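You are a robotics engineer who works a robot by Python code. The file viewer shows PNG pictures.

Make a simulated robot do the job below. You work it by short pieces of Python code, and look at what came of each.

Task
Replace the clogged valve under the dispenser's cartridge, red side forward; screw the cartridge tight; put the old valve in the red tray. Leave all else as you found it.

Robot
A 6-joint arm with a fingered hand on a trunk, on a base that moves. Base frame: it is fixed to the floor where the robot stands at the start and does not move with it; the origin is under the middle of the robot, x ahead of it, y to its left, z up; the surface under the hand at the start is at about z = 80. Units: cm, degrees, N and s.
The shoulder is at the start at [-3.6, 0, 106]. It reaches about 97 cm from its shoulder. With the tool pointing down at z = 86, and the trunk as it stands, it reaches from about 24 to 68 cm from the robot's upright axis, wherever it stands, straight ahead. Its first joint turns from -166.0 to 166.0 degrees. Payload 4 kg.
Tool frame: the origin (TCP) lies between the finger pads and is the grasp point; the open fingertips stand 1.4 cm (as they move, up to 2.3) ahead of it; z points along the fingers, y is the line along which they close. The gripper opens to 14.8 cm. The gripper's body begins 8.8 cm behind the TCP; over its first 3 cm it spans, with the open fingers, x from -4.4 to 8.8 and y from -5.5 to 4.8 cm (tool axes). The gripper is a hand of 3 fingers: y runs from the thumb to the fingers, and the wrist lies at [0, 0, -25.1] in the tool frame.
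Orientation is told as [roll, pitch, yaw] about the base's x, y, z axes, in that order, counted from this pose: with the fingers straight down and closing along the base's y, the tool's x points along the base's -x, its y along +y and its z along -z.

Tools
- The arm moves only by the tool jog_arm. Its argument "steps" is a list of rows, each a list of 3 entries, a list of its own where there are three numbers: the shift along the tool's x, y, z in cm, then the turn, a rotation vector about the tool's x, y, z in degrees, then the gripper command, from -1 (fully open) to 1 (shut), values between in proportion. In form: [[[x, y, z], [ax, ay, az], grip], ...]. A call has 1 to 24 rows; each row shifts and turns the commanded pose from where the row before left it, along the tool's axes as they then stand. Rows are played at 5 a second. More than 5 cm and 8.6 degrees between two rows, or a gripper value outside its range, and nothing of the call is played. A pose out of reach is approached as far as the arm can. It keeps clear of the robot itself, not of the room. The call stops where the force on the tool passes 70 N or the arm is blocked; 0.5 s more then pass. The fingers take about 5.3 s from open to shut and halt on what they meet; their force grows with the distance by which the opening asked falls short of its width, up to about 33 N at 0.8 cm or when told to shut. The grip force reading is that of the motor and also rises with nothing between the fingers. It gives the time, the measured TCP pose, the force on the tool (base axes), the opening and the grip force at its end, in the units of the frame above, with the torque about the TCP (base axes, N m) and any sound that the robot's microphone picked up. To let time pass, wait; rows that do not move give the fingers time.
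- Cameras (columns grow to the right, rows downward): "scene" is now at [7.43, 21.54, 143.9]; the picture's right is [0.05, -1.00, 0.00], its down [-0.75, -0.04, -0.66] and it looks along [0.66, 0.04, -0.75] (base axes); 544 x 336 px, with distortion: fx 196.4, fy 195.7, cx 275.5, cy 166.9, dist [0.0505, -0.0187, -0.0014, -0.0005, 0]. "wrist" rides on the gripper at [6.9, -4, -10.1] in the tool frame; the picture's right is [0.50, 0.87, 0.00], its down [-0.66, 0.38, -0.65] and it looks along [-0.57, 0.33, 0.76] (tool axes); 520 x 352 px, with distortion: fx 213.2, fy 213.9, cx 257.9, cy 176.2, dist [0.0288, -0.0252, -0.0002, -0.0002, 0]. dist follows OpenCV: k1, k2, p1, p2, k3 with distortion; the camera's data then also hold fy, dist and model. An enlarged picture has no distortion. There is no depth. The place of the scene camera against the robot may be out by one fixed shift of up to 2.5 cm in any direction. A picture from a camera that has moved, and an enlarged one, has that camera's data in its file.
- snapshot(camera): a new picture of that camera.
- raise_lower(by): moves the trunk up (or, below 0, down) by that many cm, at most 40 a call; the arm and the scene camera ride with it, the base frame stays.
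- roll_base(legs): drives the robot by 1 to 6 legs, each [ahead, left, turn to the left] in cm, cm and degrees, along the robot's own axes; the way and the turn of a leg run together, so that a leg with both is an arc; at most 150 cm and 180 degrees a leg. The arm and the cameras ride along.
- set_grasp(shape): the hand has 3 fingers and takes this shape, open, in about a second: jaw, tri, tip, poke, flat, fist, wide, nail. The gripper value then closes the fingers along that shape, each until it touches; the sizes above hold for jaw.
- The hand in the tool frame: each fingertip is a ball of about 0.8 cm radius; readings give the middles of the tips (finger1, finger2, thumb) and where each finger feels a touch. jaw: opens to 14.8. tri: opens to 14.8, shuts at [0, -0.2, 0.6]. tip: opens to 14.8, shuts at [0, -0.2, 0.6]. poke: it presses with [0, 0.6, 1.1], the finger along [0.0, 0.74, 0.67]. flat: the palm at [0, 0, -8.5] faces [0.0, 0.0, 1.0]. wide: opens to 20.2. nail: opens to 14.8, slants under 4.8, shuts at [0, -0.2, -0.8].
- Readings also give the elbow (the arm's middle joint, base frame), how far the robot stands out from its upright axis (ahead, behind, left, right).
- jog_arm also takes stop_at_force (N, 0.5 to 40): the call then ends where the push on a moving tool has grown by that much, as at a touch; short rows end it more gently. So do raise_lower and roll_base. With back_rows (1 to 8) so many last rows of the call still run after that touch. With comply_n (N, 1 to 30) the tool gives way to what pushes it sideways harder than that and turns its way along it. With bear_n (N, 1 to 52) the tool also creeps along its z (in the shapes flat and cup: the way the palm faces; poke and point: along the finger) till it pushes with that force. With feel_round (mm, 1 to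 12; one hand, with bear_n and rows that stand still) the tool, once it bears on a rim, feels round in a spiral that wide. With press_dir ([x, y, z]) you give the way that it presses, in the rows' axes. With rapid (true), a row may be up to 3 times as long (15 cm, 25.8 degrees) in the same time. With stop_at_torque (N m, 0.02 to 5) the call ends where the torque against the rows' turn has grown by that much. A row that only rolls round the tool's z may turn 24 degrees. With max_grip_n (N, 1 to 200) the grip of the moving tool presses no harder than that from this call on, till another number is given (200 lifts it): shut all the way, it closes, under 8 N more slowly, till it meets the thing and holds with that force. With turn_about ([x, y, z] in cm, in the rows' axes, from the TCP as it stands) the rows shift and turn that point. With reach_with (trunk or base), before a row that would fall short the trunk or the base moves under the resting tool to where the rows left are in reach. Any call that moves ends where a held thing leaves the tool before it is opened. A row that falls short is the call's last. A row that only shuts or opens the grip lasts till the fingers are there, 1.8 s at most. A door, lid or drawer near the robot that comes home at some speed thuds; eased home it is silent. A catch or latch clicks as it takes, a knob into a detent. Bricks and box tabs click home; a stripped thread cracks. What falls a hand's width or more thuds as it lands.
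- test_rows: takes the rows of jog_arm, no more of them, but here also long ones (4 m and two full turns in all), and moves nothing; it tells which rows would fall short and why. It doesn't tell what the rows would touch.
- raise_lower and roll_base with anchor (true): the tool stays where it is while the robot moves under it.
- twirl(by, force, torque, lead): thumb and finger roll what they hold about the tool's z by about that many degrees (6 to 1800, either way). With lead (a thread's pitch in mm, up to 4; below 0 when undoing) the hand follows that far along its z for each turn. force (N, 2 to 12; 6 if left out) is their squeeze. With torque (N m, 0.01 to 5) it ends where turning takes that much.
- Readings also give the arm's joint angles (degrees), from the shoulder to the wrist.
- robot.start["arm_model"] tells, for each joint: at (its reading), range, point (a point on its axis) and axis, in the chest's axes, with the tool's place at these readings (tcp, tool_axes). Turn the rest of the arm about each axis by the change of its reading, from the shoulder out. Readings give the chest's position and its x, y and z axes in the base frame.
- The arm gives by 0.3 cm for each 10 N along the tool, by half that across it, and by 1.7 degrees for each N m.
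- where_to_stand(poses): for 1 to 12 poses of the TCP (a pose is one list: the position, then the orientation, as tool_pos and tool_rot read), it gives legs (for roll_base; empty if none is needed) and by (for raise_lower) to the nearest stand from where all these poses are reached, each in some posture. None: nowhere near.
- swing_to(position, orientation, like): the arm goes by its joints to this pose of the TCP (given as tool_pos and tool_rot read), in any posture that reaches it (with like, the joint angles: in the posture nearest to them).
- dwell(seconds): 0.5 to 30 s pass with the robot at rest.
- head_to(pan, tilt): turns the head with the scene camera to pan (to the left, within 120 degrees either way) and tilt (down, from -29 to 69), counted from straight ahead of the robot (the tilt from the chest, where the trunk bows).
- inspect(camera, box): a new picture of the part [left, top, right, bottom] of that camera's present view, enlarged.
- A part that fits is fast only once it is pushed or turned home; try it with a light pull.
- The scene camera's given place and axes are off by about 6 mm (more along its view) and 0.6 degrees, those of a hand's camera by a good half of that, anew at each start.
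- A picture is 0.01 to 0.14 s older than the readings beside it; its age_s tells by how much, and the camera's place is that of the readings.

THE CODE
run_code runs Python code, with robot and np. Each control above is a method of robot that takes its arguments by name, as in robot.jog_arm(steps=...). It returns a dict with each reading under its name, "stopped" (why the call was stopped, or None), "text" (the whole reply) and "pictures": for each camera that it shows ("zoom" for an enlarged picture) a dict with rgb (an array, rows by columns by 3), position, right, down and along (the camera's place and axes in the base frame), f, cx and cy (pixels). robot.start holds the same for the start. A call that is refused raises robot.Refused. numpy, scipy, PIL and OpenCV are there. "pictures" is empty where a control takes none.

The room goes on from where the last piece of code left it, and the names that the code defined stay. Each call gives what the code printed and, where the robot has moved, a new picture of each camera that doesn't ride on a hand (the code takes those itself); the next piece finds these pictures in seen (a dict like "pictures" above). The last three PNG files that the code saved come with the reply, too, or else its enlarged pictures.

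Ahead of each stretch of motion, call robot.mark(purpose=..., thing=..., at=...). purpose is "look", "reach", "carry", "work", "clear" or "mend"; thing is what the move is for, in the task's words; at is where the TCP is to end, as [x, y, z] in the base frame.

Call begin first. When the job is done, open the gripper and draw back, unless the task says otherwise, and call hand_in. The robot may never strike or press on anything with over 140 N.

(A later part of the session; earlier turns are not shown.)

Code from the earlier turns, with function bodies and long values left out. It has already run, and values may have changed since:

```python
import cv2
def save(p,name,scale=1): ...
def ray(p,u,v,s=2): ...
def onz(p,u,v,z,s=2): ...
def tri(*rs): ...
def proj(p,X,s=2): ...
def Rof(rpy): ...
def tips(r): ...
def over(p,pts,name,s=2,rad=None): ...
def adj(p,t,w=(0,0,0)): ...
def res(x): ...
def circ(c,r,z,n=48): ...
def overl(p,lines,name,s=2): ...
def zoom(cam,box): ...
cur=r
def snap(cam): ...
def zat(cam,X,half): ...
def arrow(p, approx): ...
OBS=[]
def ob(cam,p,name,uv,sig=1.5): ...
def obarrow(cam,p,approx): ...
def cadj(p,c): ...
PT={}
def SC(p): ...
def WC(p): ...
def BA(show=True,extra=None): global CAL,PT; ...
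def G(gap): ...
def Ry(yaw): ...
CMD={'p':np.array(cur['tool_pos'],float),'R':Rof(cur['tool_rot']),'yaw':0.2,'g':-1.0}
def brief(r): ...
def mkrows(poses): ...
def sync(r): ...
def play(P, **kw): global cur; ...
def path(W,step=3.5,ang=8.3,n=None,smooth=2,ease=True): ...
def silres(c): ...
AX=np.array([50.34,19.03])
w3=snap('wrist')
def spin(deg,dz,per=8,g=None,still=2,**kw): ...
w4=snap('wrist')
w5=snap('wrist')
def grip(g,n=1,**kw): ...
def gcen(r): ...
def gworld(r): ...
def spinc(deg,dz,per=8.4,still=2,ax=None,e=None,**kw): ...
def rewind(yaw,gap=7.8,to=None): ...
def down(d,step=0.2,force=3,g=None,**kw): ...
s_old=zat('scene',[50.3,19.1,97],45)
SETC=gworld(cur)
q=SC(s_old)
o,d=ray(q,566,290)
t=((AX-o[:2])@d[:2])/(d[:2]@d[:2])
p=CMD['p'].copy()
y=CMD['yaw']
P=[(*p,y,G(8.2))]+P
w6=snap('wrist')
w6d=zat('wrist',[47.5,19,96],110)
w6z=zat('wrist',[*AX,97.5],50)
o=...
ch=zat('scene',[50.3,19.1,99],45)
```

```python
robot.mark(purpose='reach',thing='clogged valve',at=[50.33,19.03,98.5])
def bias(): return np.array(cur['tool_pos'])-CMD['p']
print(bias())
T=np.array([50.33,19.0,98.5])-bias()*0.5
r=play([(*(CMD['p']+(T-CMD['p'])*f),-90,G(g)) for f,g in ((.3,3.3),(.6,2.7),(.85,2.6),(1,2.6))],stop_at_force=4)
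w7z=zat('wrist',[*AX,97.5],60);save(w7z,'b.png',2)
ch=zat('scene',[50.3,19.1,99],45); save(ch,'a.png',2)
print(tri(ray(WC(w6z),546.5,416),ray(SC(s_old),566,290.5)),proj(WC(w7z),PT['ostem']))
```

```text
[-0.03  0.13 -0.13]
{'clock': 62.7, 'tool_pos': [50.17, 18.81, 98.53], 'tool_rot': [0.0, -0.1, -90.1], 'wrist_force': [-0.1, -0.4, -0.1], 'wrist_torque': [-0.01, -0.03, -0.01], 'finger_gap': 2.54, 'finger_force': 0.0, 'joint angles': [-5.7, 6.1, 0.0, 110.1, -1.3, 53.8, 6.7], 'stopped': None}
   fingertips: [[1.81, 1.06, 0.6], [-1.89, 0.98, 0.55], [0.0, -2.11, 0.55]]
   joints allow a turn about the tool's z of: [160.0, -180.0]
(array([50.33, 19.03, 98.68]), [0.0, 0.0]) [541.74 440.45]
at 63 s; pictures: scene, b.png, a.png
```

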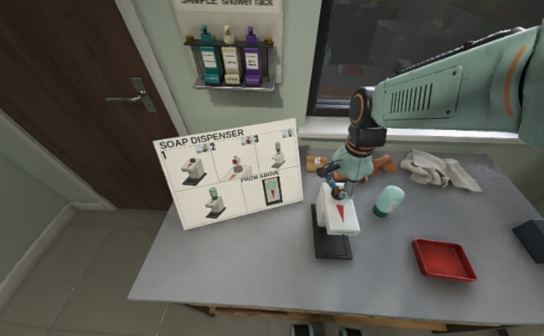

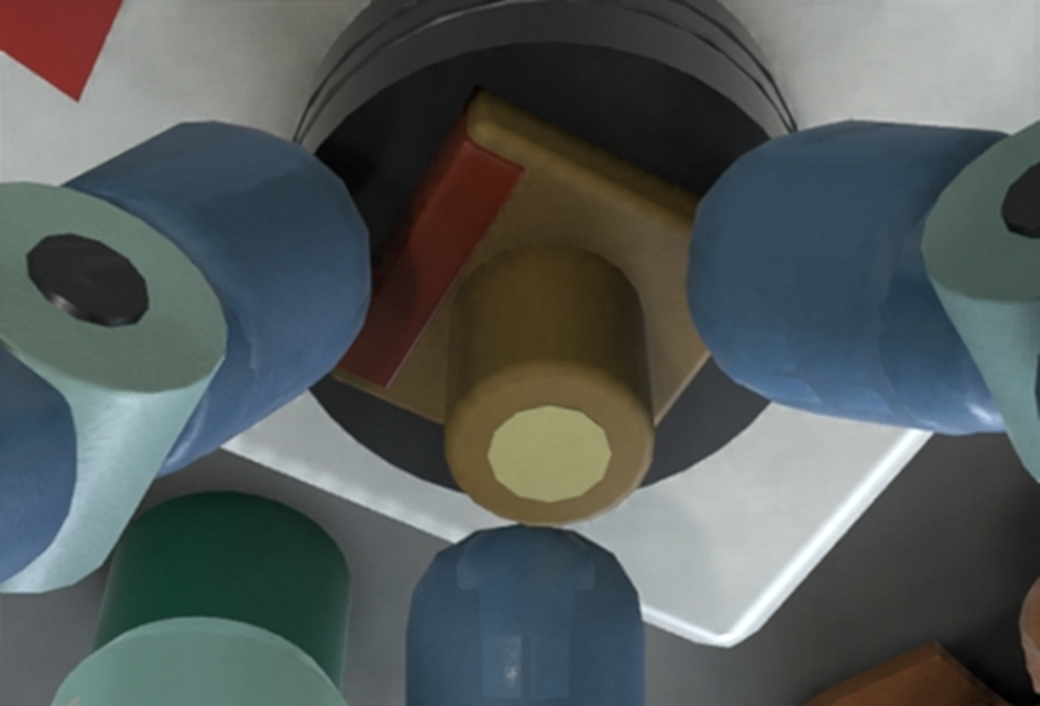

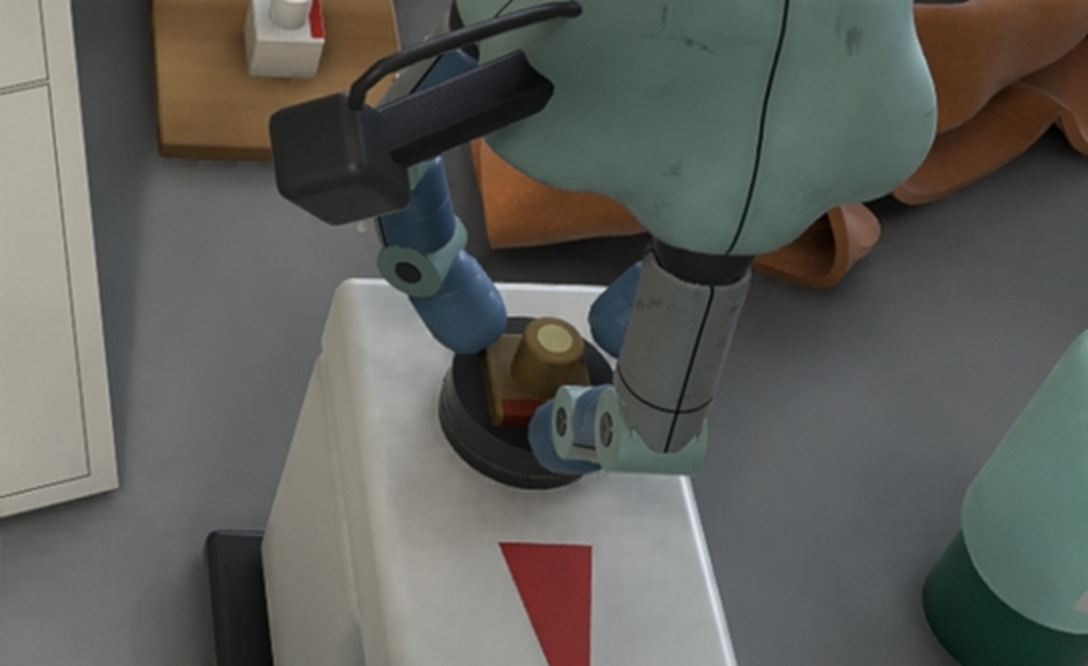

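```python
def intool(X,r=None):
    r=r or cur; return Rof(r['tool_rot']).T@(np.array(X)-r['tool_pos'])
X=onz(WC(w7z),549,453,98.67);dlt=X-np.array(cur['tool_pos']);print(X,dlt)
for p_,w_,X_ in ((w6z,121,PT['ostem']),(w7z,124,X)):
    q=WC(p_);print(w_/2/q['f']*((X_-q['position'])@q['along']))
T=CMD['p']+np.r_[dlt[:2],0]
r=play([(*T,-90,G(2.2)),(*T,-90,1),(*T,-90,1)],max_grip_n=18)
w8z=zat('wrist',[*AX,97.5],60);save(w8z,'b.png',2);oldgrip=dict(cur);oldcmd=dict(CMD)
ch=zat('scene',[50.3,19.1,99],45); save(ch,'a.png',2)
```

```text
[50.43 18.96 98.67] [0.26 0.15 0.14]
0.8074140850112301
0.819161467146782
{'clock': 64.2, 'tool_pos': [50.5, 19.11, 98.43], 'tool_rot': [0.0, -0.1, -90.1], 'wrist_force': [-0.8, 0.5, -0.1], 'wrist_torque': [0.02, 0.03, -0.03], 'finger_gap': 1.11, 'finger_force': 17.9, 'joint angles': [-5.9, 6.5, 0.0, 109.5, -1.2, 54.0, 6.8], 'stopped': None}
   mean force: [-0.54, 0.19, 0.07]
   fingertips: [[0.92, 0.62, 0.5], [-1.01, 0.6, 0.47], [-0.04, -1.27, 0.51]]
   touch: [[0.59, 0.31, 0.55], [-0.62, 0.28, 0.45], [-0.16, -0.8, 0.51]]
   joints allow a turn about the tool's z of: [160.0, -180.0]
at 64 s; pictures: scene, b.png, a.png
```

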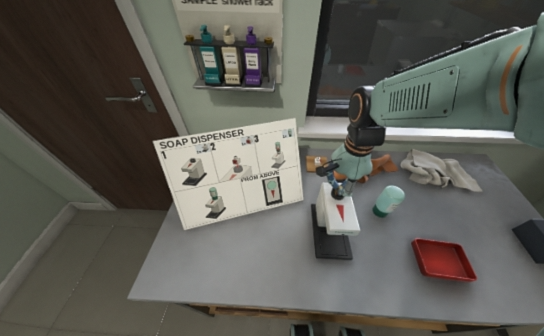

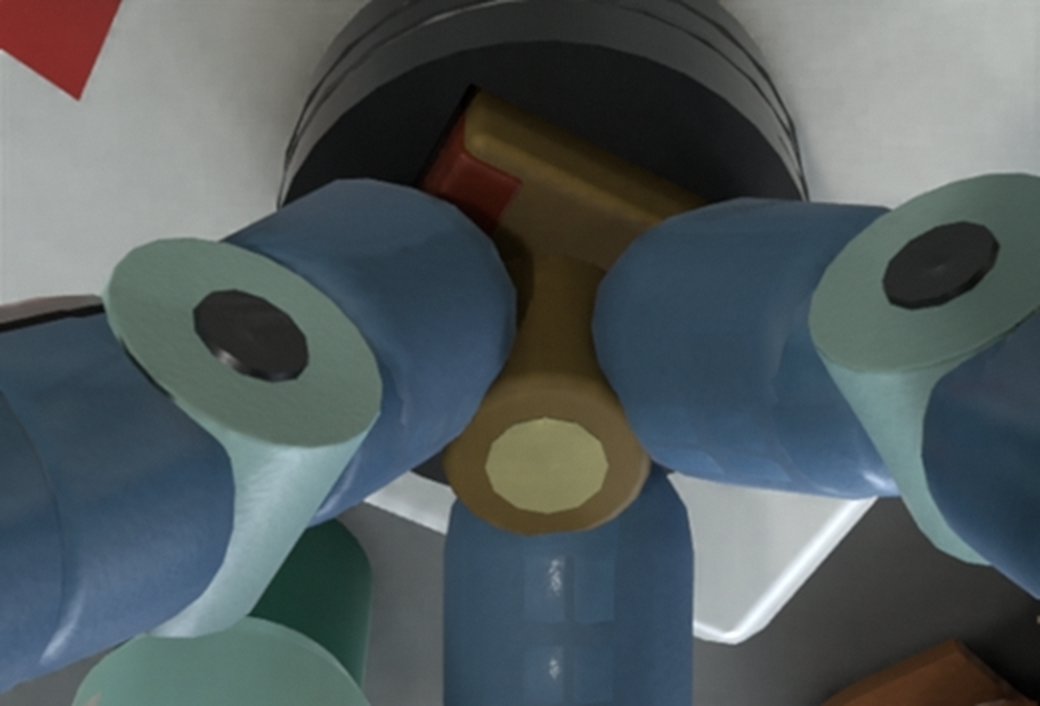

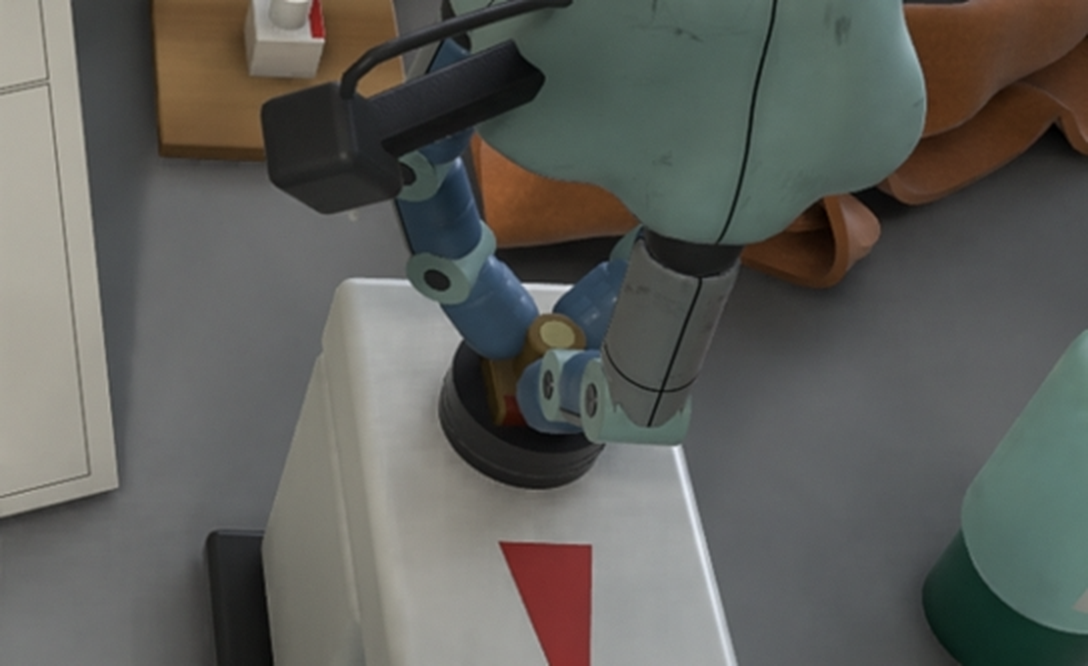

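```python
p=CMD['p'].copy()
robot.mark(purpose='work',thing='clogged valve',at=[p[0],p[1],p[2]+3.4])
r=play([(p[0]-.03,p[1],p[2]+d,-90,1) for d in (.2,.5,.9,1.4,1.9,2.4,2.9,3.4)],stop_at_force=9)
w9z=zat('wrist',[*AX,99],70);save(w9z,'b.png',2);oldup=dict(cur)
s9=zat('scene',[50.3,19.1,99],45); save(s9,'a.png',2)
q=SC(snap('scene'))
print([onz(q,*uv,82.5) for uv in [(824,478),(917,485),(952,561),(846,550)]])
```

```text
{'clock': 66.3, 'tool_pos': [50.57, 19.21, 101.82], 'tool_rot': [0.0, -0.1, -90.1], 'wrist_force': [-0.4, -0.1, 0.5], 'wrist_torque': [0.0, -0.01, 0.01], 'finger_gap': 1.12, 'finger_force': 17.9, 'joint angles': [-6.1, 4.1, 0.0, 106.6, -1.3, 59.2, 7.0], 'stopped': None}
   fingertips: [[0.92, 0.62, 0.5], [-1.01, 0.6, 0.47], [-0.04, -1.27, 0.51]]
   touch: [[0.57, 0.22, 0.49], [-0.7, 0.26, 0.5], [-0.09, -0.76, 0.48]]
   joints allow a turn about the tool's z of: [160.0, -180.0]
[array([43.94, -5.38, 82.5 ]), array([ 43.78, -18.78,  82.5 ]), array([ 33.45, -17.85,  82.5 ]), array([33.92, -4.32, 82.5 ])]
at 66 s; pictures: scene, b.png, a.png
```

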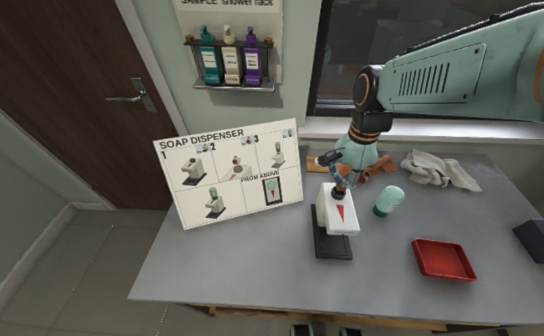

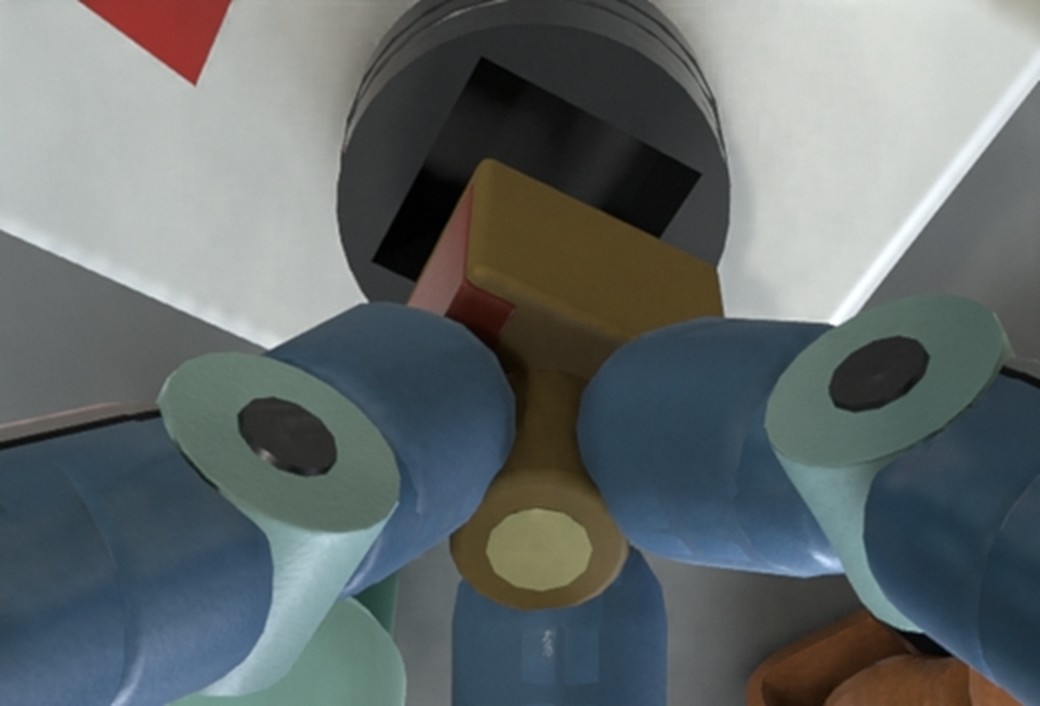

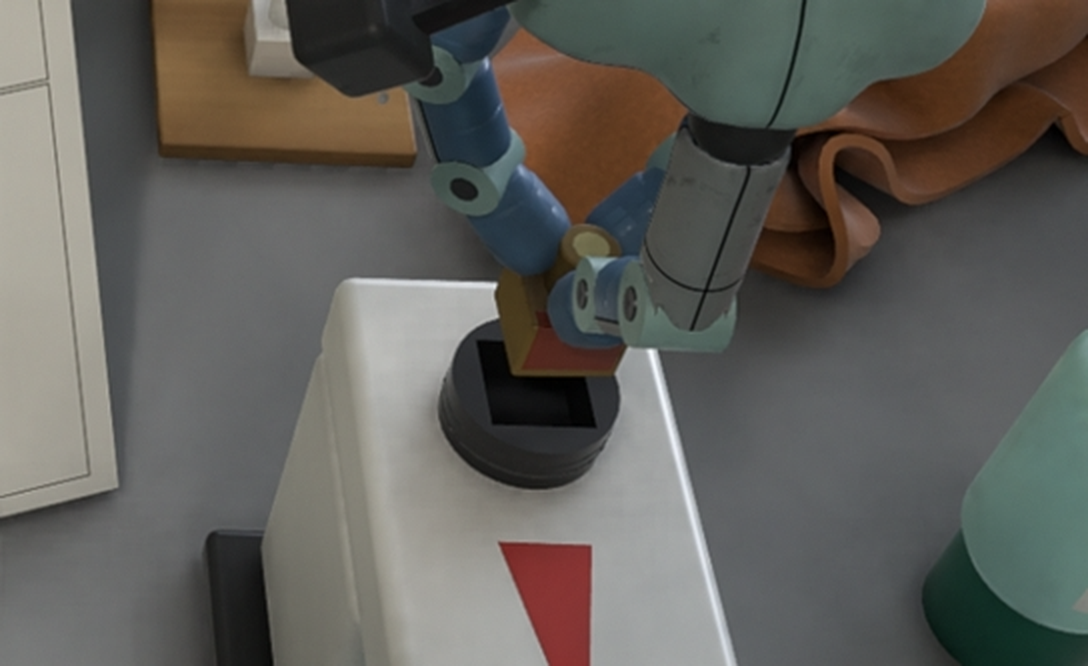

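```python
TR=np.array([38.8,-11.6])
robot.mark(purpose='carry',thing='old valve',at=[*TR,83.5])
r=play(path([(48.5,15,103,-87,1),(39.5,-10,99,-68,1),(*TR,84.6,-60,1)],step=3.8))
r=down(2.0,0.2,2.5)
save(zat('scene',[*TR,83],60),'a.png',2);save(snap('wrist'),'b.png',2)
```

```text
{'clock': 69.4, 'tool_pos': [38.88, -11.35, 84.63], 'tool_rot': [-0.4, -0.1, -60.3], 'wrist_force': [0.0, 0.0, -0.3], 'wrist_torque': [0.01, 0.0, 0.02], 'finger_gap': 1.14, 'finger_force': 17.9, 'joint angles': [39.8, 19.9, 0.0, 121.3, 11.6, 31.6, -78.9], 'stopped': None}
   fingertips: [[0.99, 0.49, 0.44], [-1.01, 0.6, 0.47], [0.04, -1.33, 0.65]]
   touch: [[0.67, 0.23, 0.48], [-0.5, 0.29, 0.51], [-0.16, -0.8, 0.42]]
   joints allow a turn about the tool's z of: [250.0, -90.0]
{'clock': 71.1, 'tool_pos': [38.69, -11.56, 83.9], 'tool_rot': [-0.4, -0.2, -60.3], 'wrist_force': [-0.7, 0.4, 0.4], 'wrist_torque': [-0.03, 0.01, -0.05], 'finger_gap': 1.14, 'finger_force': 18.2, 'joint angles': [39.9, 20.9, 0.0, 121.5, 12.0, 30.3, -79.4], 'stopped': "stopped in row 6: the force on the tool changed by as much as was asked; the commanded pose now lies on the row's line, as far along as the tool got"}
   fingertips: [[0.99, 0.49, 0.44], [-1.01, 0.6, 0.47], [0.04, -1.33, 0.65]]
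   touch: [[0.65, 0.3, 0.45], [-0.64, 0.31, 0.5], [-0.08, -0.76, 0.51]]
   joints allow a turn about the tool's z of: [250.0, -90.0]
   stopped in row 6: the force on the tool changed by as much as was asked; the commanded pose now lies on the row's line, as far along as the tool got
at 71 s; pictures: scene, a.png, b.png
```

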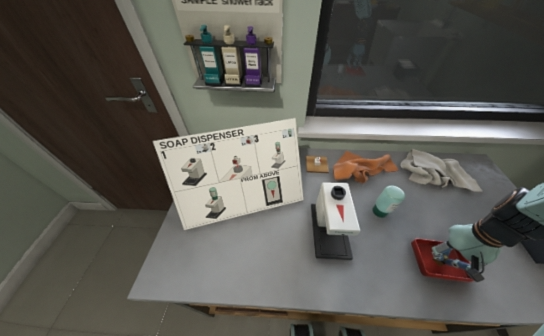

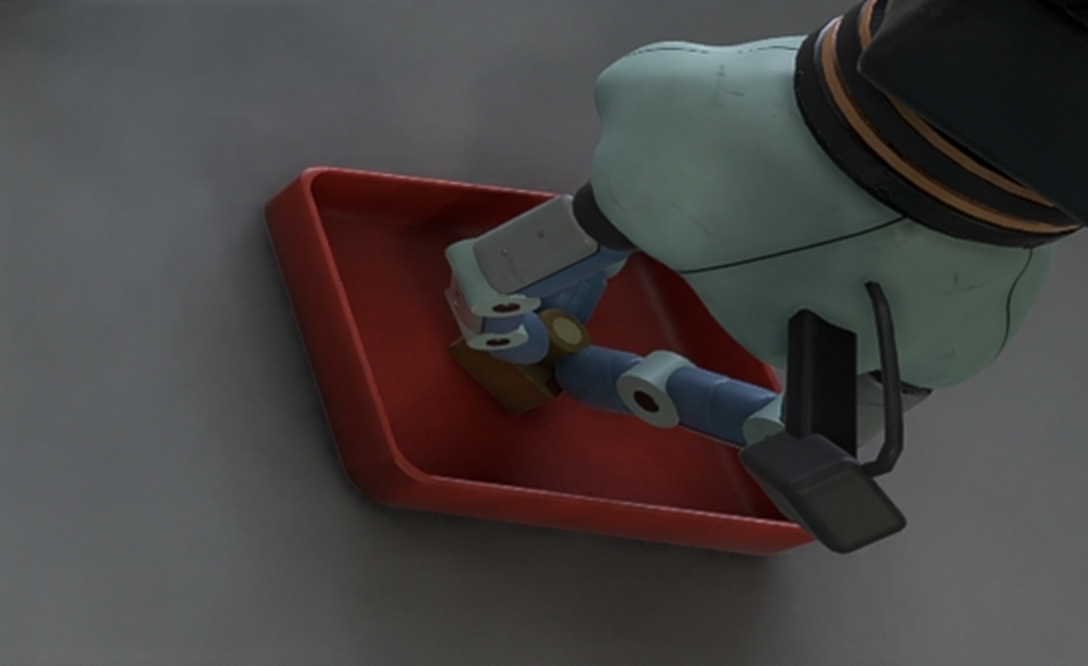

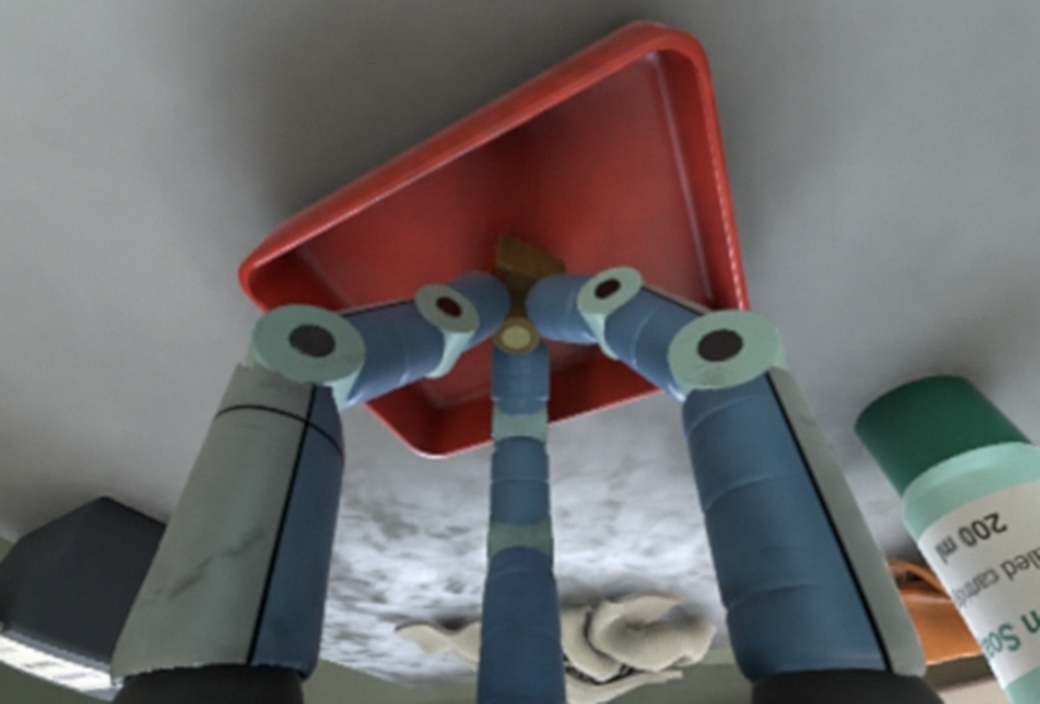

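```python
s_sock=zat('scene',[50.3,19.1,96],45)
p=CMD['p'].copy();y=CMD['yaw'];NV=PT['stem'].copy()
CMD['g']=G(3.2)
P=[(*p,y,G(3.2))]+path([(p[0],p[1],90,y,G(3.2)),(46,-5,101,-45,G(3.2)),(67,13,99,-12,G(3.2)),(74.8,20,93,0,G(3.2)),(NV[0],NV[1],88,0,G(3.2))],step=4)
rows=mkrows([(np.array(q[:3]),Ry(q[3]),q[4]) for q in P]);print(len(P));print(np.array(P))
t=robot.test_rows(steps=rows);print(t['text'])
```

```text
18
[[ 38.69 -11.56  83.9  -60.3    0.57]
 [ 38.69 -11.56  85.88 -60.3    0.57]
 [ 39.23 -11.08  89.73 -59.18   0.57]
 [ 40.83  -9.64  93.05 -55.83   0.57]
 [ 42.73  -7.94  96.08 -51.85   0.57]
 [ 45.17  -5.78  98.25 -47.23   0.57]
 [ 47.99  -3.33  99.46 -42.31   0.57]
 [ 50.94  -0.77 100.04 -37.39   0.57]
 [ 53.94   1.81 100.24 -32.52   0.57]
 [ 56.94   4.38  99.96 -27.8    0.57]
 [ 59.94   6.95  99.61 -23.1    0.57]
 [ 62.91   9.52  99.11 -18.43   0.57]
 [ 65.85  12.06  98.36 -13.84   0.57]
 [ 68.72  14.57  97.29  -9.37   0.57]
 [ 71.39  16.94  95.62  -5.24   0.57]
 [ 73.77  19.08  93.3   -1.69   0.57]
 [ 75.17  20.39  89.95   0.     0.57]
 [ 75.4   20.64  88.     0.     0.57]]
every row is in reach
fingertips at the last pose, as now bent (base frame): [[74.3, 21.3, 87.7], [76.3, 21.4, 87.7], [75.3, 19.5, 87.5]]
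at 71 s; pictures: scene, 137_zoom.png
```

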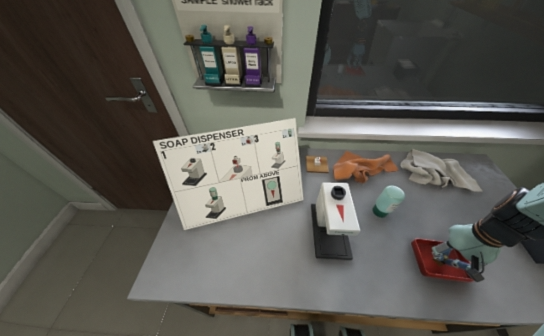

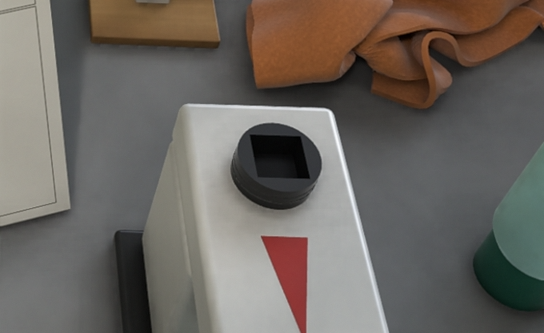

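```python
robot.mark(purpose='clear',thing='old valve',at=[float(v) for v in P[0][:3]])
r=play(P[:1])
robot.mark(purpose='reach',thing='new valve',at=[float(NV[0]),float(NV[1]),84.4])
r=play(P[1:])
w10=snap('wrist');save(w10,'a.png',2);w10z=zat('wrist',[NV[0],NV[1],83],50);save(w10z,'b.png',2)
s10=zat('scene',[NV[0],NV[1],85],45);save(s10,'c.png',2)
```

```text
{'clock': 71.8, 'tool_pos': [38.7, -11.53, 83.93], 'tool_rot': [0.3, 0.1, -60.2], 'wrist_force': [0.0, -0.3, 1.3], 'wrist_torque': [-0.03, 0.03, -0.01], 'finger_gap': 1.69, 'finger_force': 0.0, 'joint angles': [40.3, 20.9, 0.0, 121.5, 13.4, 30.5, -81.1], 'stopped': None}
   fingertips: [[1.27, 0.58, 0.51], [-1.35, 0.65, 0.49], [0.02, -1.74, 0.59]]
   touch: [[1.08, 0.67, 1.43], -, -]
   joints allow a turn about the tool's z of: [250.0, -90.0]
{'clock': 75.7, 'tool_pos': [75.24, 20.75, 88.26], 'tool_rot': [0.1, -0.1, 0.1], 'wrist_force': [-0.7, 0.7, -0.3], 'wrist_torque': [-0.02, 0.03, -0.01], 'finger_gap': 3.18, 'finger_force': 0.1, 'joint angles': [-4.9, 52.7, 0.0, 44.3, -0.8, 72.9, -84.9], 'stopped': None}
   fingertips: [[2.15, 1.22, 0.61], [-2.04, 1.21, 0.57], [-0.01, -2.43, 0.52]]
   joints allow a turn about the tool's z of: [250.0, -80.0]
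at 76 s; pictures: scene, a.png, b.png, c.png
```

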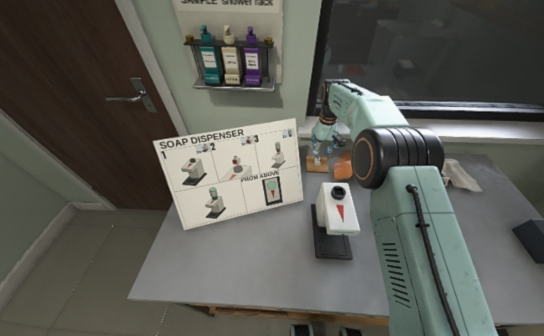

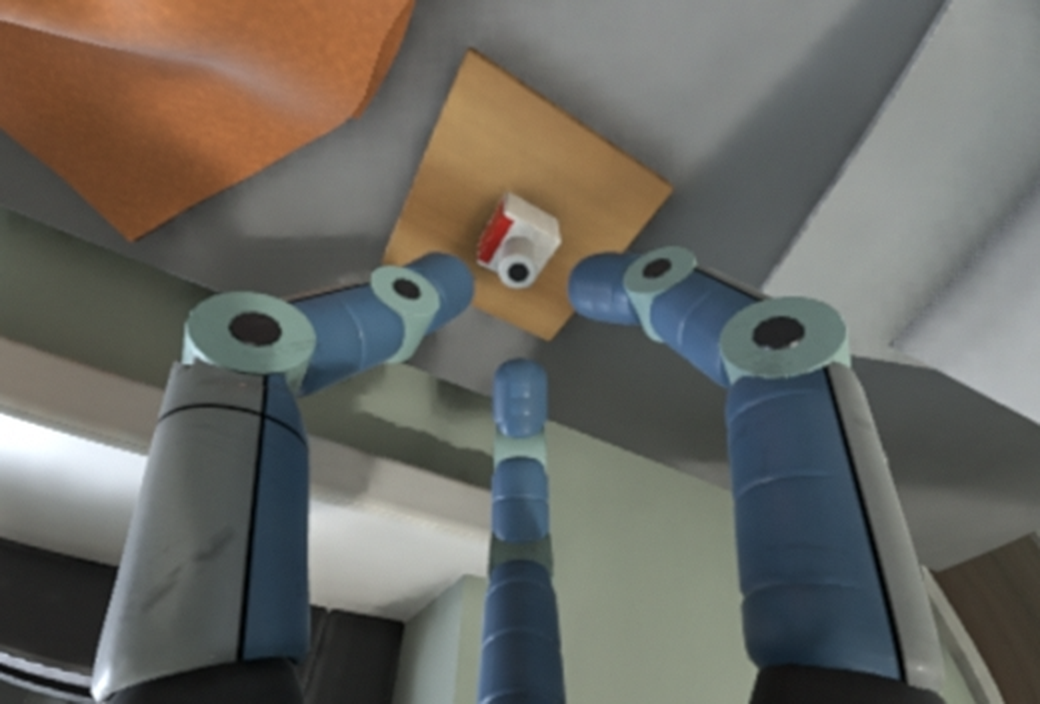

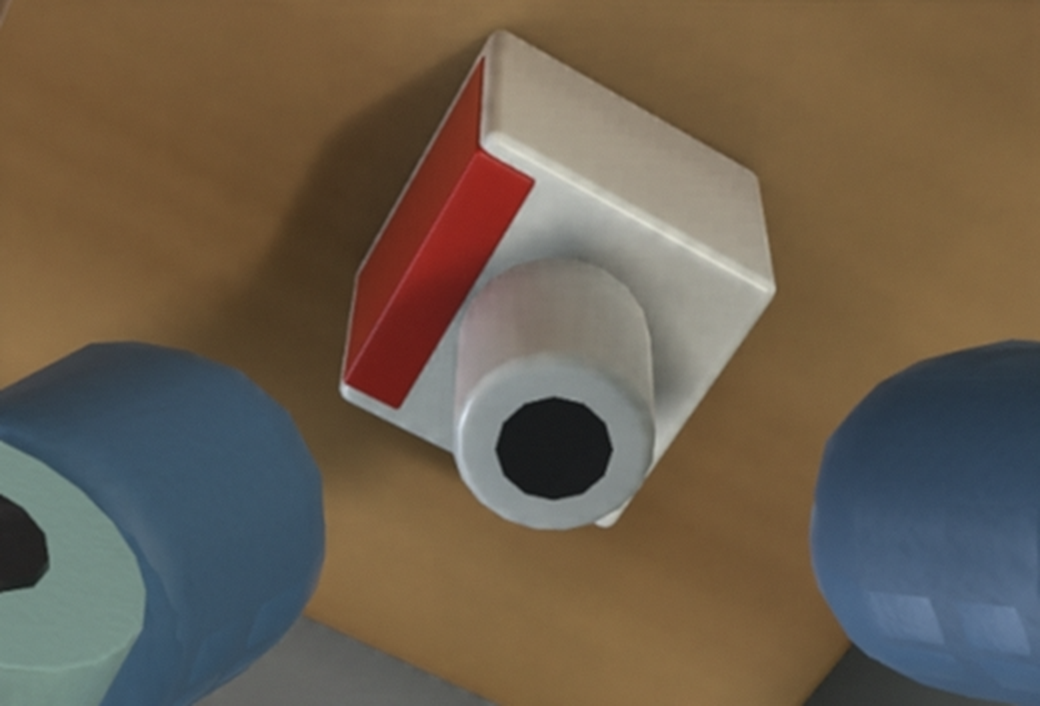

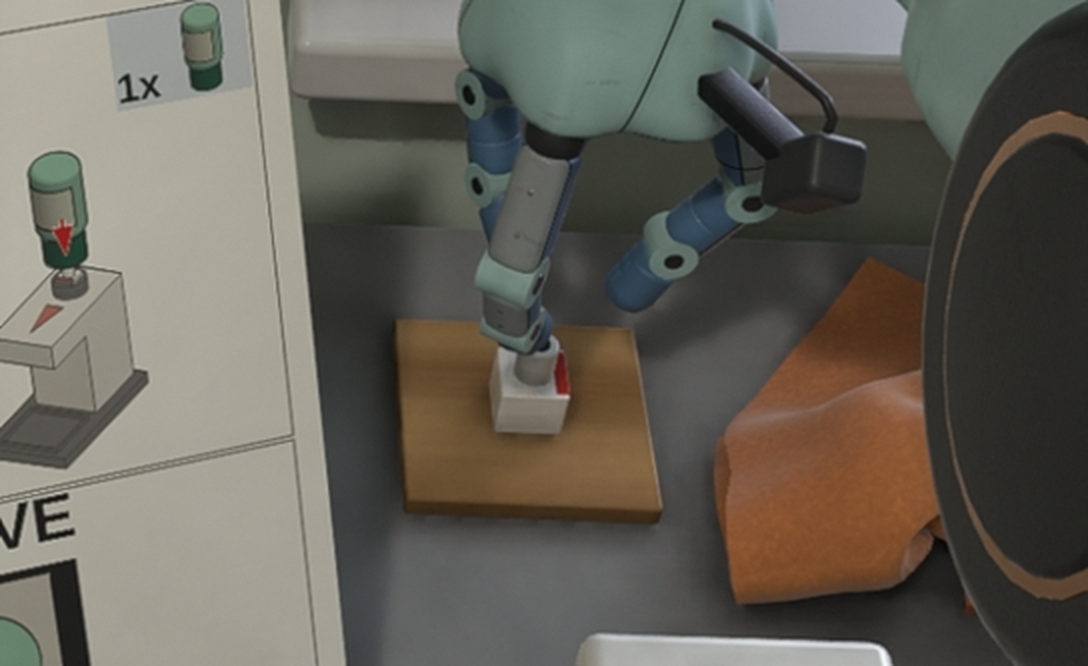

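```python
ob('w',w10z,'stem',(554.5,447.5),6)
ob('w',w10,'bn-',(469,49),2);ob('w',w10,'bn+',(673,187),2);ob('w',w10,'bf+',(550,341),2);ob('w',w10,'cl',(133,241),3)
s=BA()
q=WC(w10z);o,d=ray(q,554.5,447.5);dist=0.81*q['f']/(116/2);print('by size',o+d*dist/(d@q['along']))
X=onz(q,554.5,447.5,PT['stem'][2]);print(X)
zt=PT['stem'][2]-1.5
a,b=onz(q,535,180,zt),onz(q,398,409,zt);print(a,b,np.degrees(np.arctan2(*(b-a)[1::-1])))
q6=WC(w6z);a,b=onz(q6,524,141,97.17),onz(q6,385,377,97.17);print(a,b,np.degrees(np.arctan2(*(b-a)[1::-1])))
q9=WC(w9z);K=[onz(q9,*uv,96.8) for uv in [(481,57),(702,174),(372,261)]];print(K,np.degrees(np.arctan2(*(K[1]-K[0])[1::-1])),np.degrees(np.arctan2(*(K[0]-K[2])[1::-1])),(K[1]+K[2])/2)
```

```text
cal [ 1.21  0.18  0.22 -0.11 -0.06 -0.03 -0.13 -0.01  0.47 -0.22 -0.14  0.01] cost 14.3 176
sd [0.17 0.17 0.19 0.13 0.13 0.14 0.05 0.14 0.17 0.06 0.06 0.1 ]
al [46.78 20.07 95.24] [0.03 0.03 0.21]
ar [46.81 17.89 95.25] [0.03 0.03 0.21]
at [41.34 18.88 95.25] [0.03 0.03 0.21]
base+ [36.85 24.19 81.08] [0.08 0.09 0.35]
bf+ [79.81 25.18 81.08] [0.17 0.07 0.29]
bf- [79.71 16.3  81.13] [0.24 0.06 0.32]
bn+ [70.98 25.17 80.94] [0.08 0.07 0.26]
bn- [70.94 16.28 81.11] [0.07 0.05 0.27]
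cl [84.07  6.81 81.15] [0.3  0.12 0.36]
k++ [51.59 20.26 96.73] [0.15 0.13 0.4 ]
k-+ [49.05 20.25 96.86] [0.08 0.1  0.32]
k-- [49.1  17.77 96.83] [0.08 0.12 0.31]
ostem [50.31 19.05 98.72] [0.1  0.11 0.29]
sh_br [57.01 27.17 80.63] [0.09 0.05 0.28]
sh_tr [ 71.37  32.1  106.57] [0.6  0.21 0.42]
stem [75.38 20.7  84.63] [0.11 0.05 0.27]
vb+ [74.18 21.88 81.27] [0.22 0.08 0.32]
vb- [73.99 19.54 81.47] [0.22 0.08 0.32]
vt+ [74.23 21.93 83.12] [0.22 0.08 0.31]
vt- [74.21 19.52 83.16] [0.22 0.08 0.31]
by size [75.55 20.82 84.32]
[75.39 20.73 84.63]
[74.39 19.99 83.13] [76.46 20.   83.13] 0.2651779754462384
[49.56 20.03 97.17] [49.59 17.95 97.17] -89.1879325332428
[array([49.02, 20.31, 96.8 ]), array([51.51, 20.36, 96.8 ]), array([49.07, 17.84, 96.8 ])] 1.1379766671653906 91.17393868657199 [50.29 19.1  96.8 ]
at 76 s; pictures: none, as the robot has not moved
```

```python
robot.mark(purpose='reach',thing='new valve',at=[75.4,20.72,84.45])
T=CMD['p']+np.array([75.41,20.73,84.5])-np.array(cur['tool_pos']);print(T)
p=CMD['p'].copy()
r=play([(*(p+(T-p)*f),0,G(g)) for f,g in ((.3,2.8),(.6,2.7),(.85,2.7),(1,2.7))],stop_at_force=4)
def tz(box=[200,100,320,181]): return zoom('wrist',box)
w11z=tz();save(w11z,'b.png',2)
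s11=zat('scene',[NV[0],NV[1],85],45);save(s11,'c.png',2)
def disc(p,seed,dark=True):
    im=cv2.resize(p['rgb'],None,fx=4,fy=4,interpolation=cv2.INTER_CUBIC).astype(float).mean(2)
    u,v=int(seed[0]*2),int(seed[1]*2);c=im[v-10:v+10,u-10:u+10].mean()
    rr=int(.55*p['f']*4/14);ring=np.median([im[int(v+rr*.8*np.sin(a)),int(u+rr*np.cos(a))] for a in np.linspace(0,6.28,24)])
    m=((im<(c+ring)/2) if c<ring else (im>(c+ring)/2)).astype(np.uint8)
    n,l=cv2.connectedComponents(m);mm=(l==l[v,u]).astype(np.uint8)
    e=cv2.fitEllipse(max(cv2.findContours(mm,cv2.RETR_EXTERNAL,cv2.CHAIN_APPROX_NONE)[0],key=len))
    return (np.array(e[0])+.5)/2-.5,np.array(e[1])/2
```

```text
[75.57 20.62 84.24]
{'clock': 77.7, 'tool_pos': [75.5, 20.72, 84.41], 'tool_rot': [0.1, -0.2, 0.1], 'wrist_force': [-0.9, -1.1, 0.0], 'wrist_torque': [-0.03, -0.04, 0.01], 'finger_gap': 2.81, 'finger_force': 0.0, 'joint angles': [-4.8, 55.5, 0.0, 44.9, -0.8, 69.3, -84.9], 'stopped': None}
   fingertips: [[1.85, 0.97, 0.63], [-1.76, 1.06, 0.56], [0.05, -2.19, 0.63]]
   joints allow a turn about the tool's z of: [250.0, -80.0]
at 78 s; pictures: scene, b.png, c.png
```

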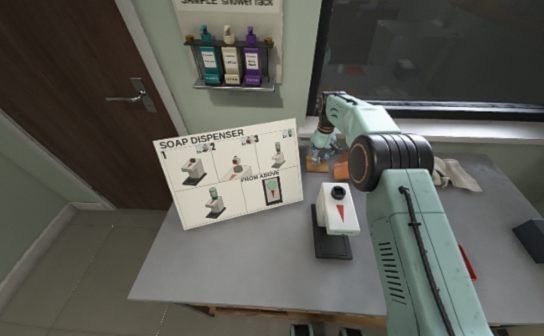

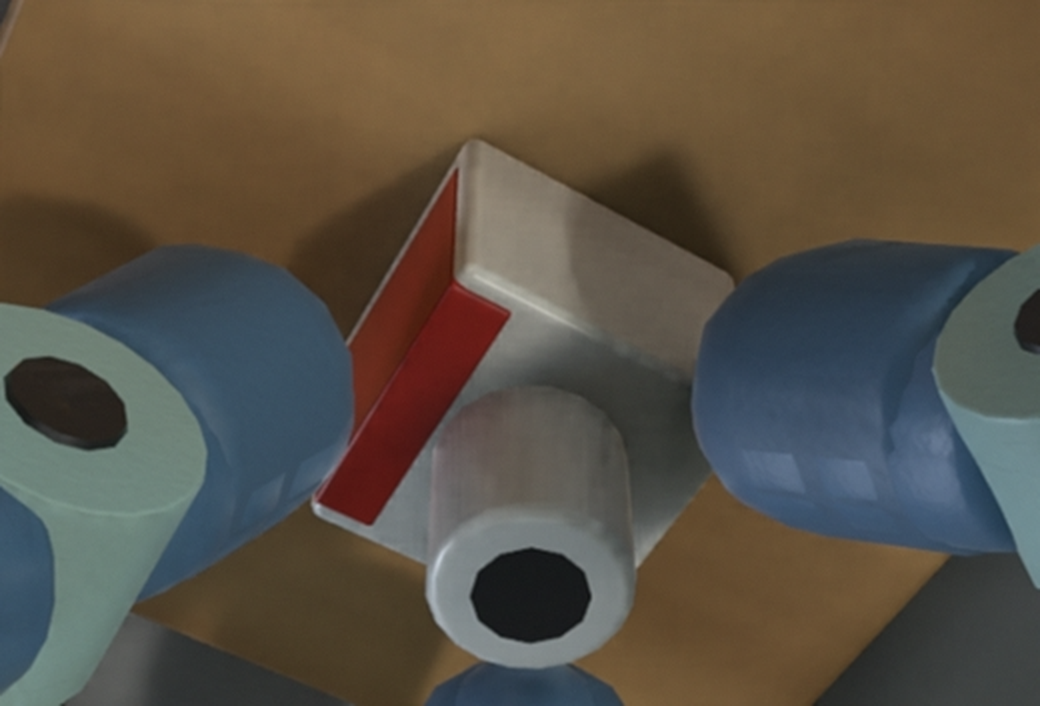

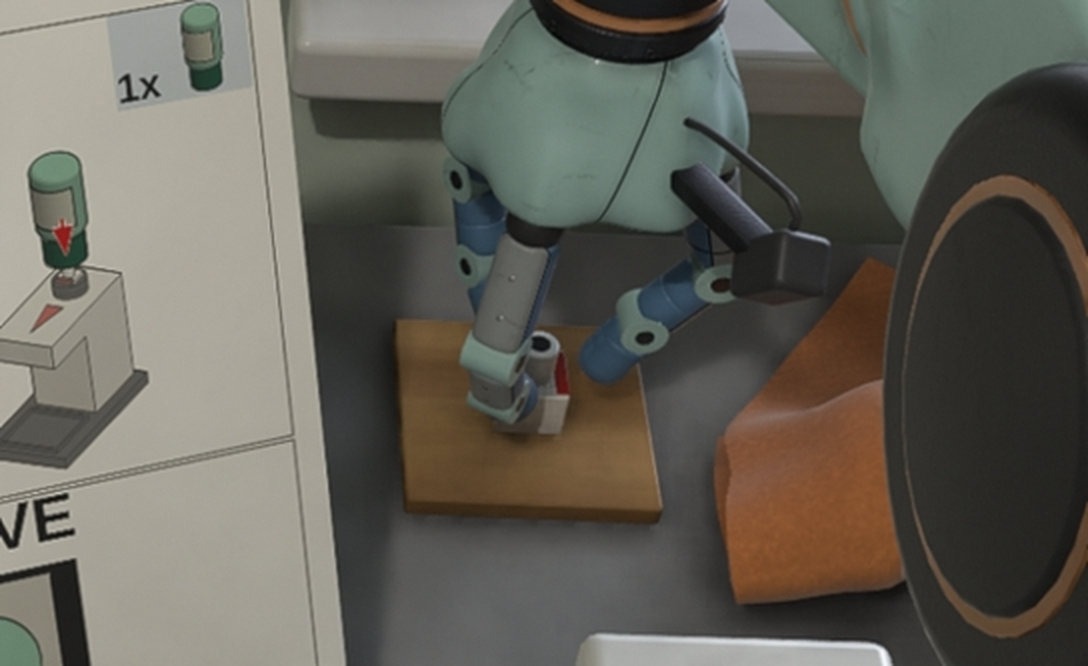

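```python
def stem_in_tool(p,seed,r,D=0.79):
    c,ax=disc(p,seed);q=WC(p);o,d=ray(q,*c);dist=D*q['f']/(max(ax)/2);return intool(o+d*dist/(d@q['along']),r),c,ax
print(stem_in_tool(w11z,(531,595),cur))
print(stem_in_tool(w8z,(546,465),oldgrip))
print(stem_in_tool(w9z,(539,549),oldup))
q=WC(w11z)
for z in (84.4,84.5,84.6): print(intool(onz(q,531,595,z)), np.linalg.norm(onz(q,511,313,z-1.5)-onz(q,372,526,z-1.5)))
print(intool(onz(WC(w8z),546,465,98.75),oldgrip))
```

```text
(array([ 0.07,  0.1 , -0.13]), array([530.52, 594.95]), array([ 93.35, 118.96]))
(array([-0.09, -0.12, -0.42]), array([546.73, 465.17]), array([ 93.15, 120.88]))
(array([ 0.  , -0.28, -0.45]), array([539.07, 549.14]), array([ 80.4 , 104.36]))
[-0.03  0.16  0.01] 2.111485151222634
[ 0.04  0.12 -0.09] 2.092590495484774
[ 0.11  0.08 -0.19] 2.0736958397469434
[-0.16 -0.09 -0.32]
at 78 s; pictures: none, as the robot has not moved
```

```python
T=CMD['p']+np.array([-0.09,0.14,0])
r=play([(*T,0,G(2.2)),(*T,0,1),(*T,0,1)],max_grip_n=18)
w12z=tz();save(w12z,'a.png',2);newgrip=dict(cur)
print(stem_in_tool(w12z,(520,600),cur))
```

```text
{'clock': 78.9, 'tool_pos': [75.42, 20.83, 84.35], 'tool_rot': [0.1, -0.2, 0.1], 'wrist_force': [0.1, 0.7, -0.5], 'wrist_torque': [0.03, 0.0, 0.0], 'finger_gap': 1.75, 'finger_force': 18.5, 'joint angles': [-5.0, 55.6, 0.0, 45.0, -0.9, 69.2, -84.7], 'stopped': None}
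   mean force: [0.03, 0.35, 0.17]
   fingertips: [[1.54, 0.86, 0.64], [-1.37, 0.82, 0.55], [-0.02, -1.25, 0.35]]
   touch: [[1.27, 1.09, 1.47], [-1.14, 1.02, 1.56], [0.0, -0.99, 0.68]]
   joints allow a turn about the tool's z of: [250.0, -80.0]
(array([ 0.08, -0.05, -0.3 ]), array([519.51, 599.61]), array([ 90.62, 121.03]))
at 79 s; pictures: scene, a.png
```

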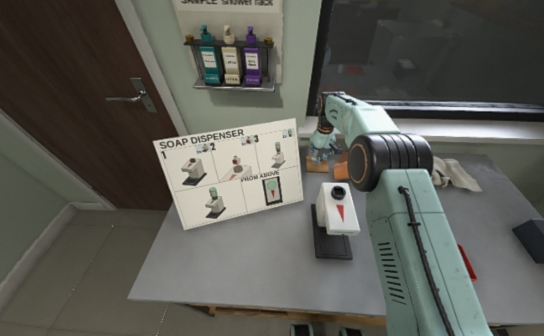

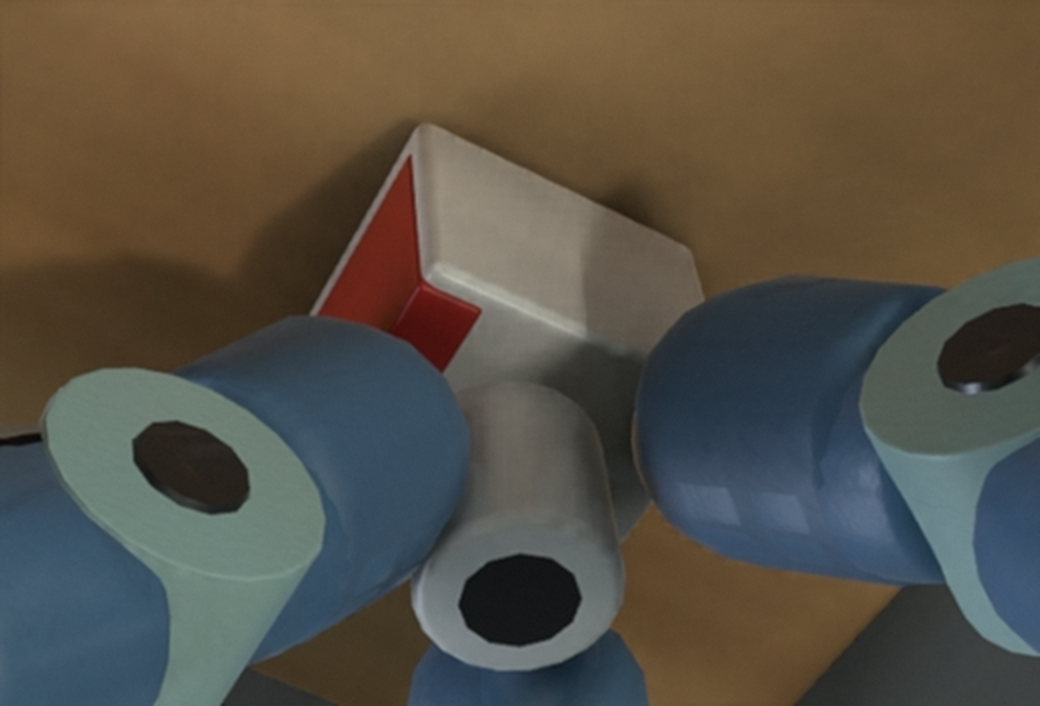

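```python
p=CMD['p'].copy()
robot.mark(purpose='mend',thing='new valve',at=[75.4,20.75,84.62])
r=play([(*p,0,G(2.6)),(p[0],p[1]-0.04,p[2]+0.3,0,G(2.6))])
w13z=tz();save(w13z,'a.png',2)
print(stem_in_tool(w13z,(520,580),cur))
```

```text
{'clock': 80.1, 'tool_pos': [75.39, 20.91, 84.58], 'tool_rot': [0.1, -0.2, 0.1], 'wrist_force': [0.5, -0.5, -0.3], 'wrist_torque': [0.0, -0.02, -0.01], 'finger_gap': 2.68, 'finger_force': 0.1, 'joint angles': [-5.0, 55.4, 0.0, 44.9, -0.9, 69.4, -84.7], 'stopped': None}
   fingertips: [[1.85, 1.01, 0.53], [-1.76, 1.01, 0.54], [0.03, -2.05, 0.56]]
   joints allow a turn about the tool's z of: [250.0, -80.0]
(array([-0.08, -0.19,  0.25]), array([491.18, 550.52]), array([ 93.09, 116.96]))
at 80 s; pictures: scene, a.png
```

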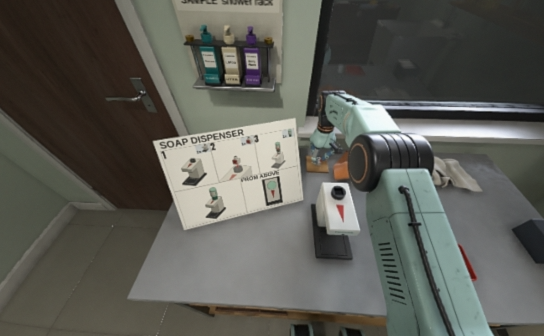

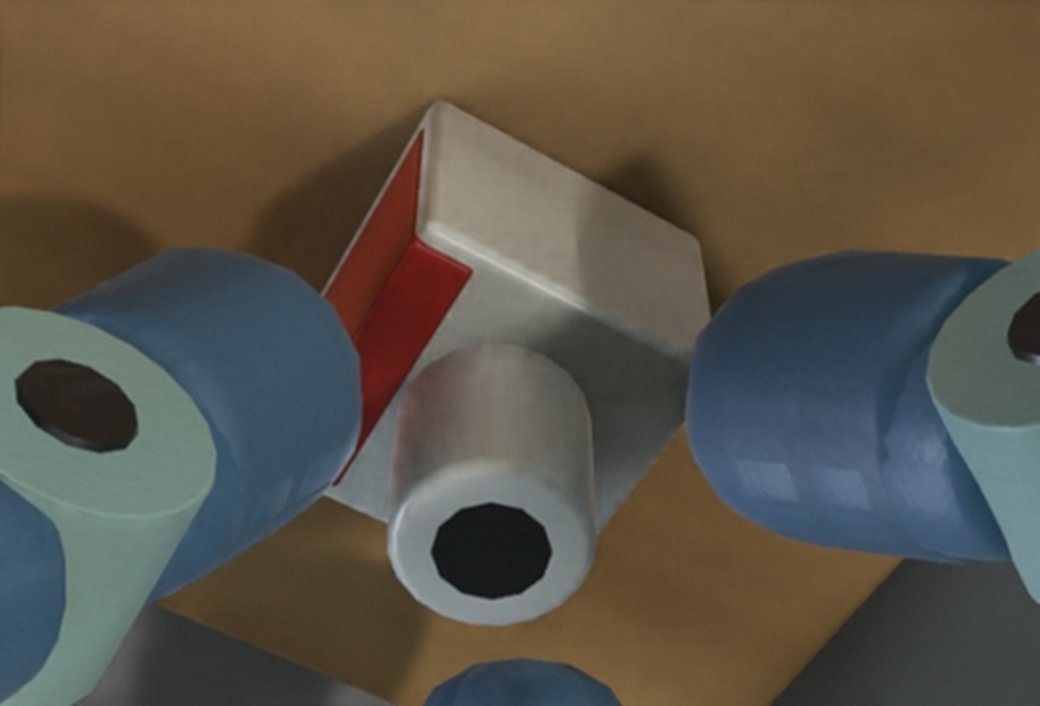

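```python
T=CMD['p']+np.array([0.0,-0.15,0.03])
robot.mark(purpose='reach',thing='new valve',at=[75.4,20.75,84.62])
r=play([(*T,0,G(2.2)),(*T,0,1),(*T,0,1)],max_grip_n=18)
w12z=tz();save(w12z,'a.png',2);newgrip=dict(cur)
print(stem_in_tool(w12z,(510,570),cur))
```

```text
{'clock': 81.8, 'tool_pos': [75.39, 20.77, 84.72], 'tool_rot': [0.1, -0.2, 0.1], 'wrist_force': [-0.8, 0.2, 0.1], 'wrist_torque': [0.03, 0.02, 0.02], 'finger_gap': 1.16, 'finger_force': 18.5, 'joint angles': [-4.8, 55.0, 0.0, 45.5, -0.8, 69.3, -84.9], 'stopped': None}
   mean force: [-0.04, -0.08, 0.31]
   fingertips: [[1.04, 0.57, 0.5], [-1.06, 0.56, 0.46], [0.01, -1.09, 0.53]]
   touch: [[0.6, 0.42, 0.49], [-0.59, 0.43, 0.54], [0.12, -0.66, 0.52]]
   joints allow a turn about the tool's z of: [250.0, -80.0]
(array([-0.01,  0.08,  0.21]), array([539.25, 575.12]), array([ 90.85, 115.69]))
at 82 s; pictures: scene, a.png
```

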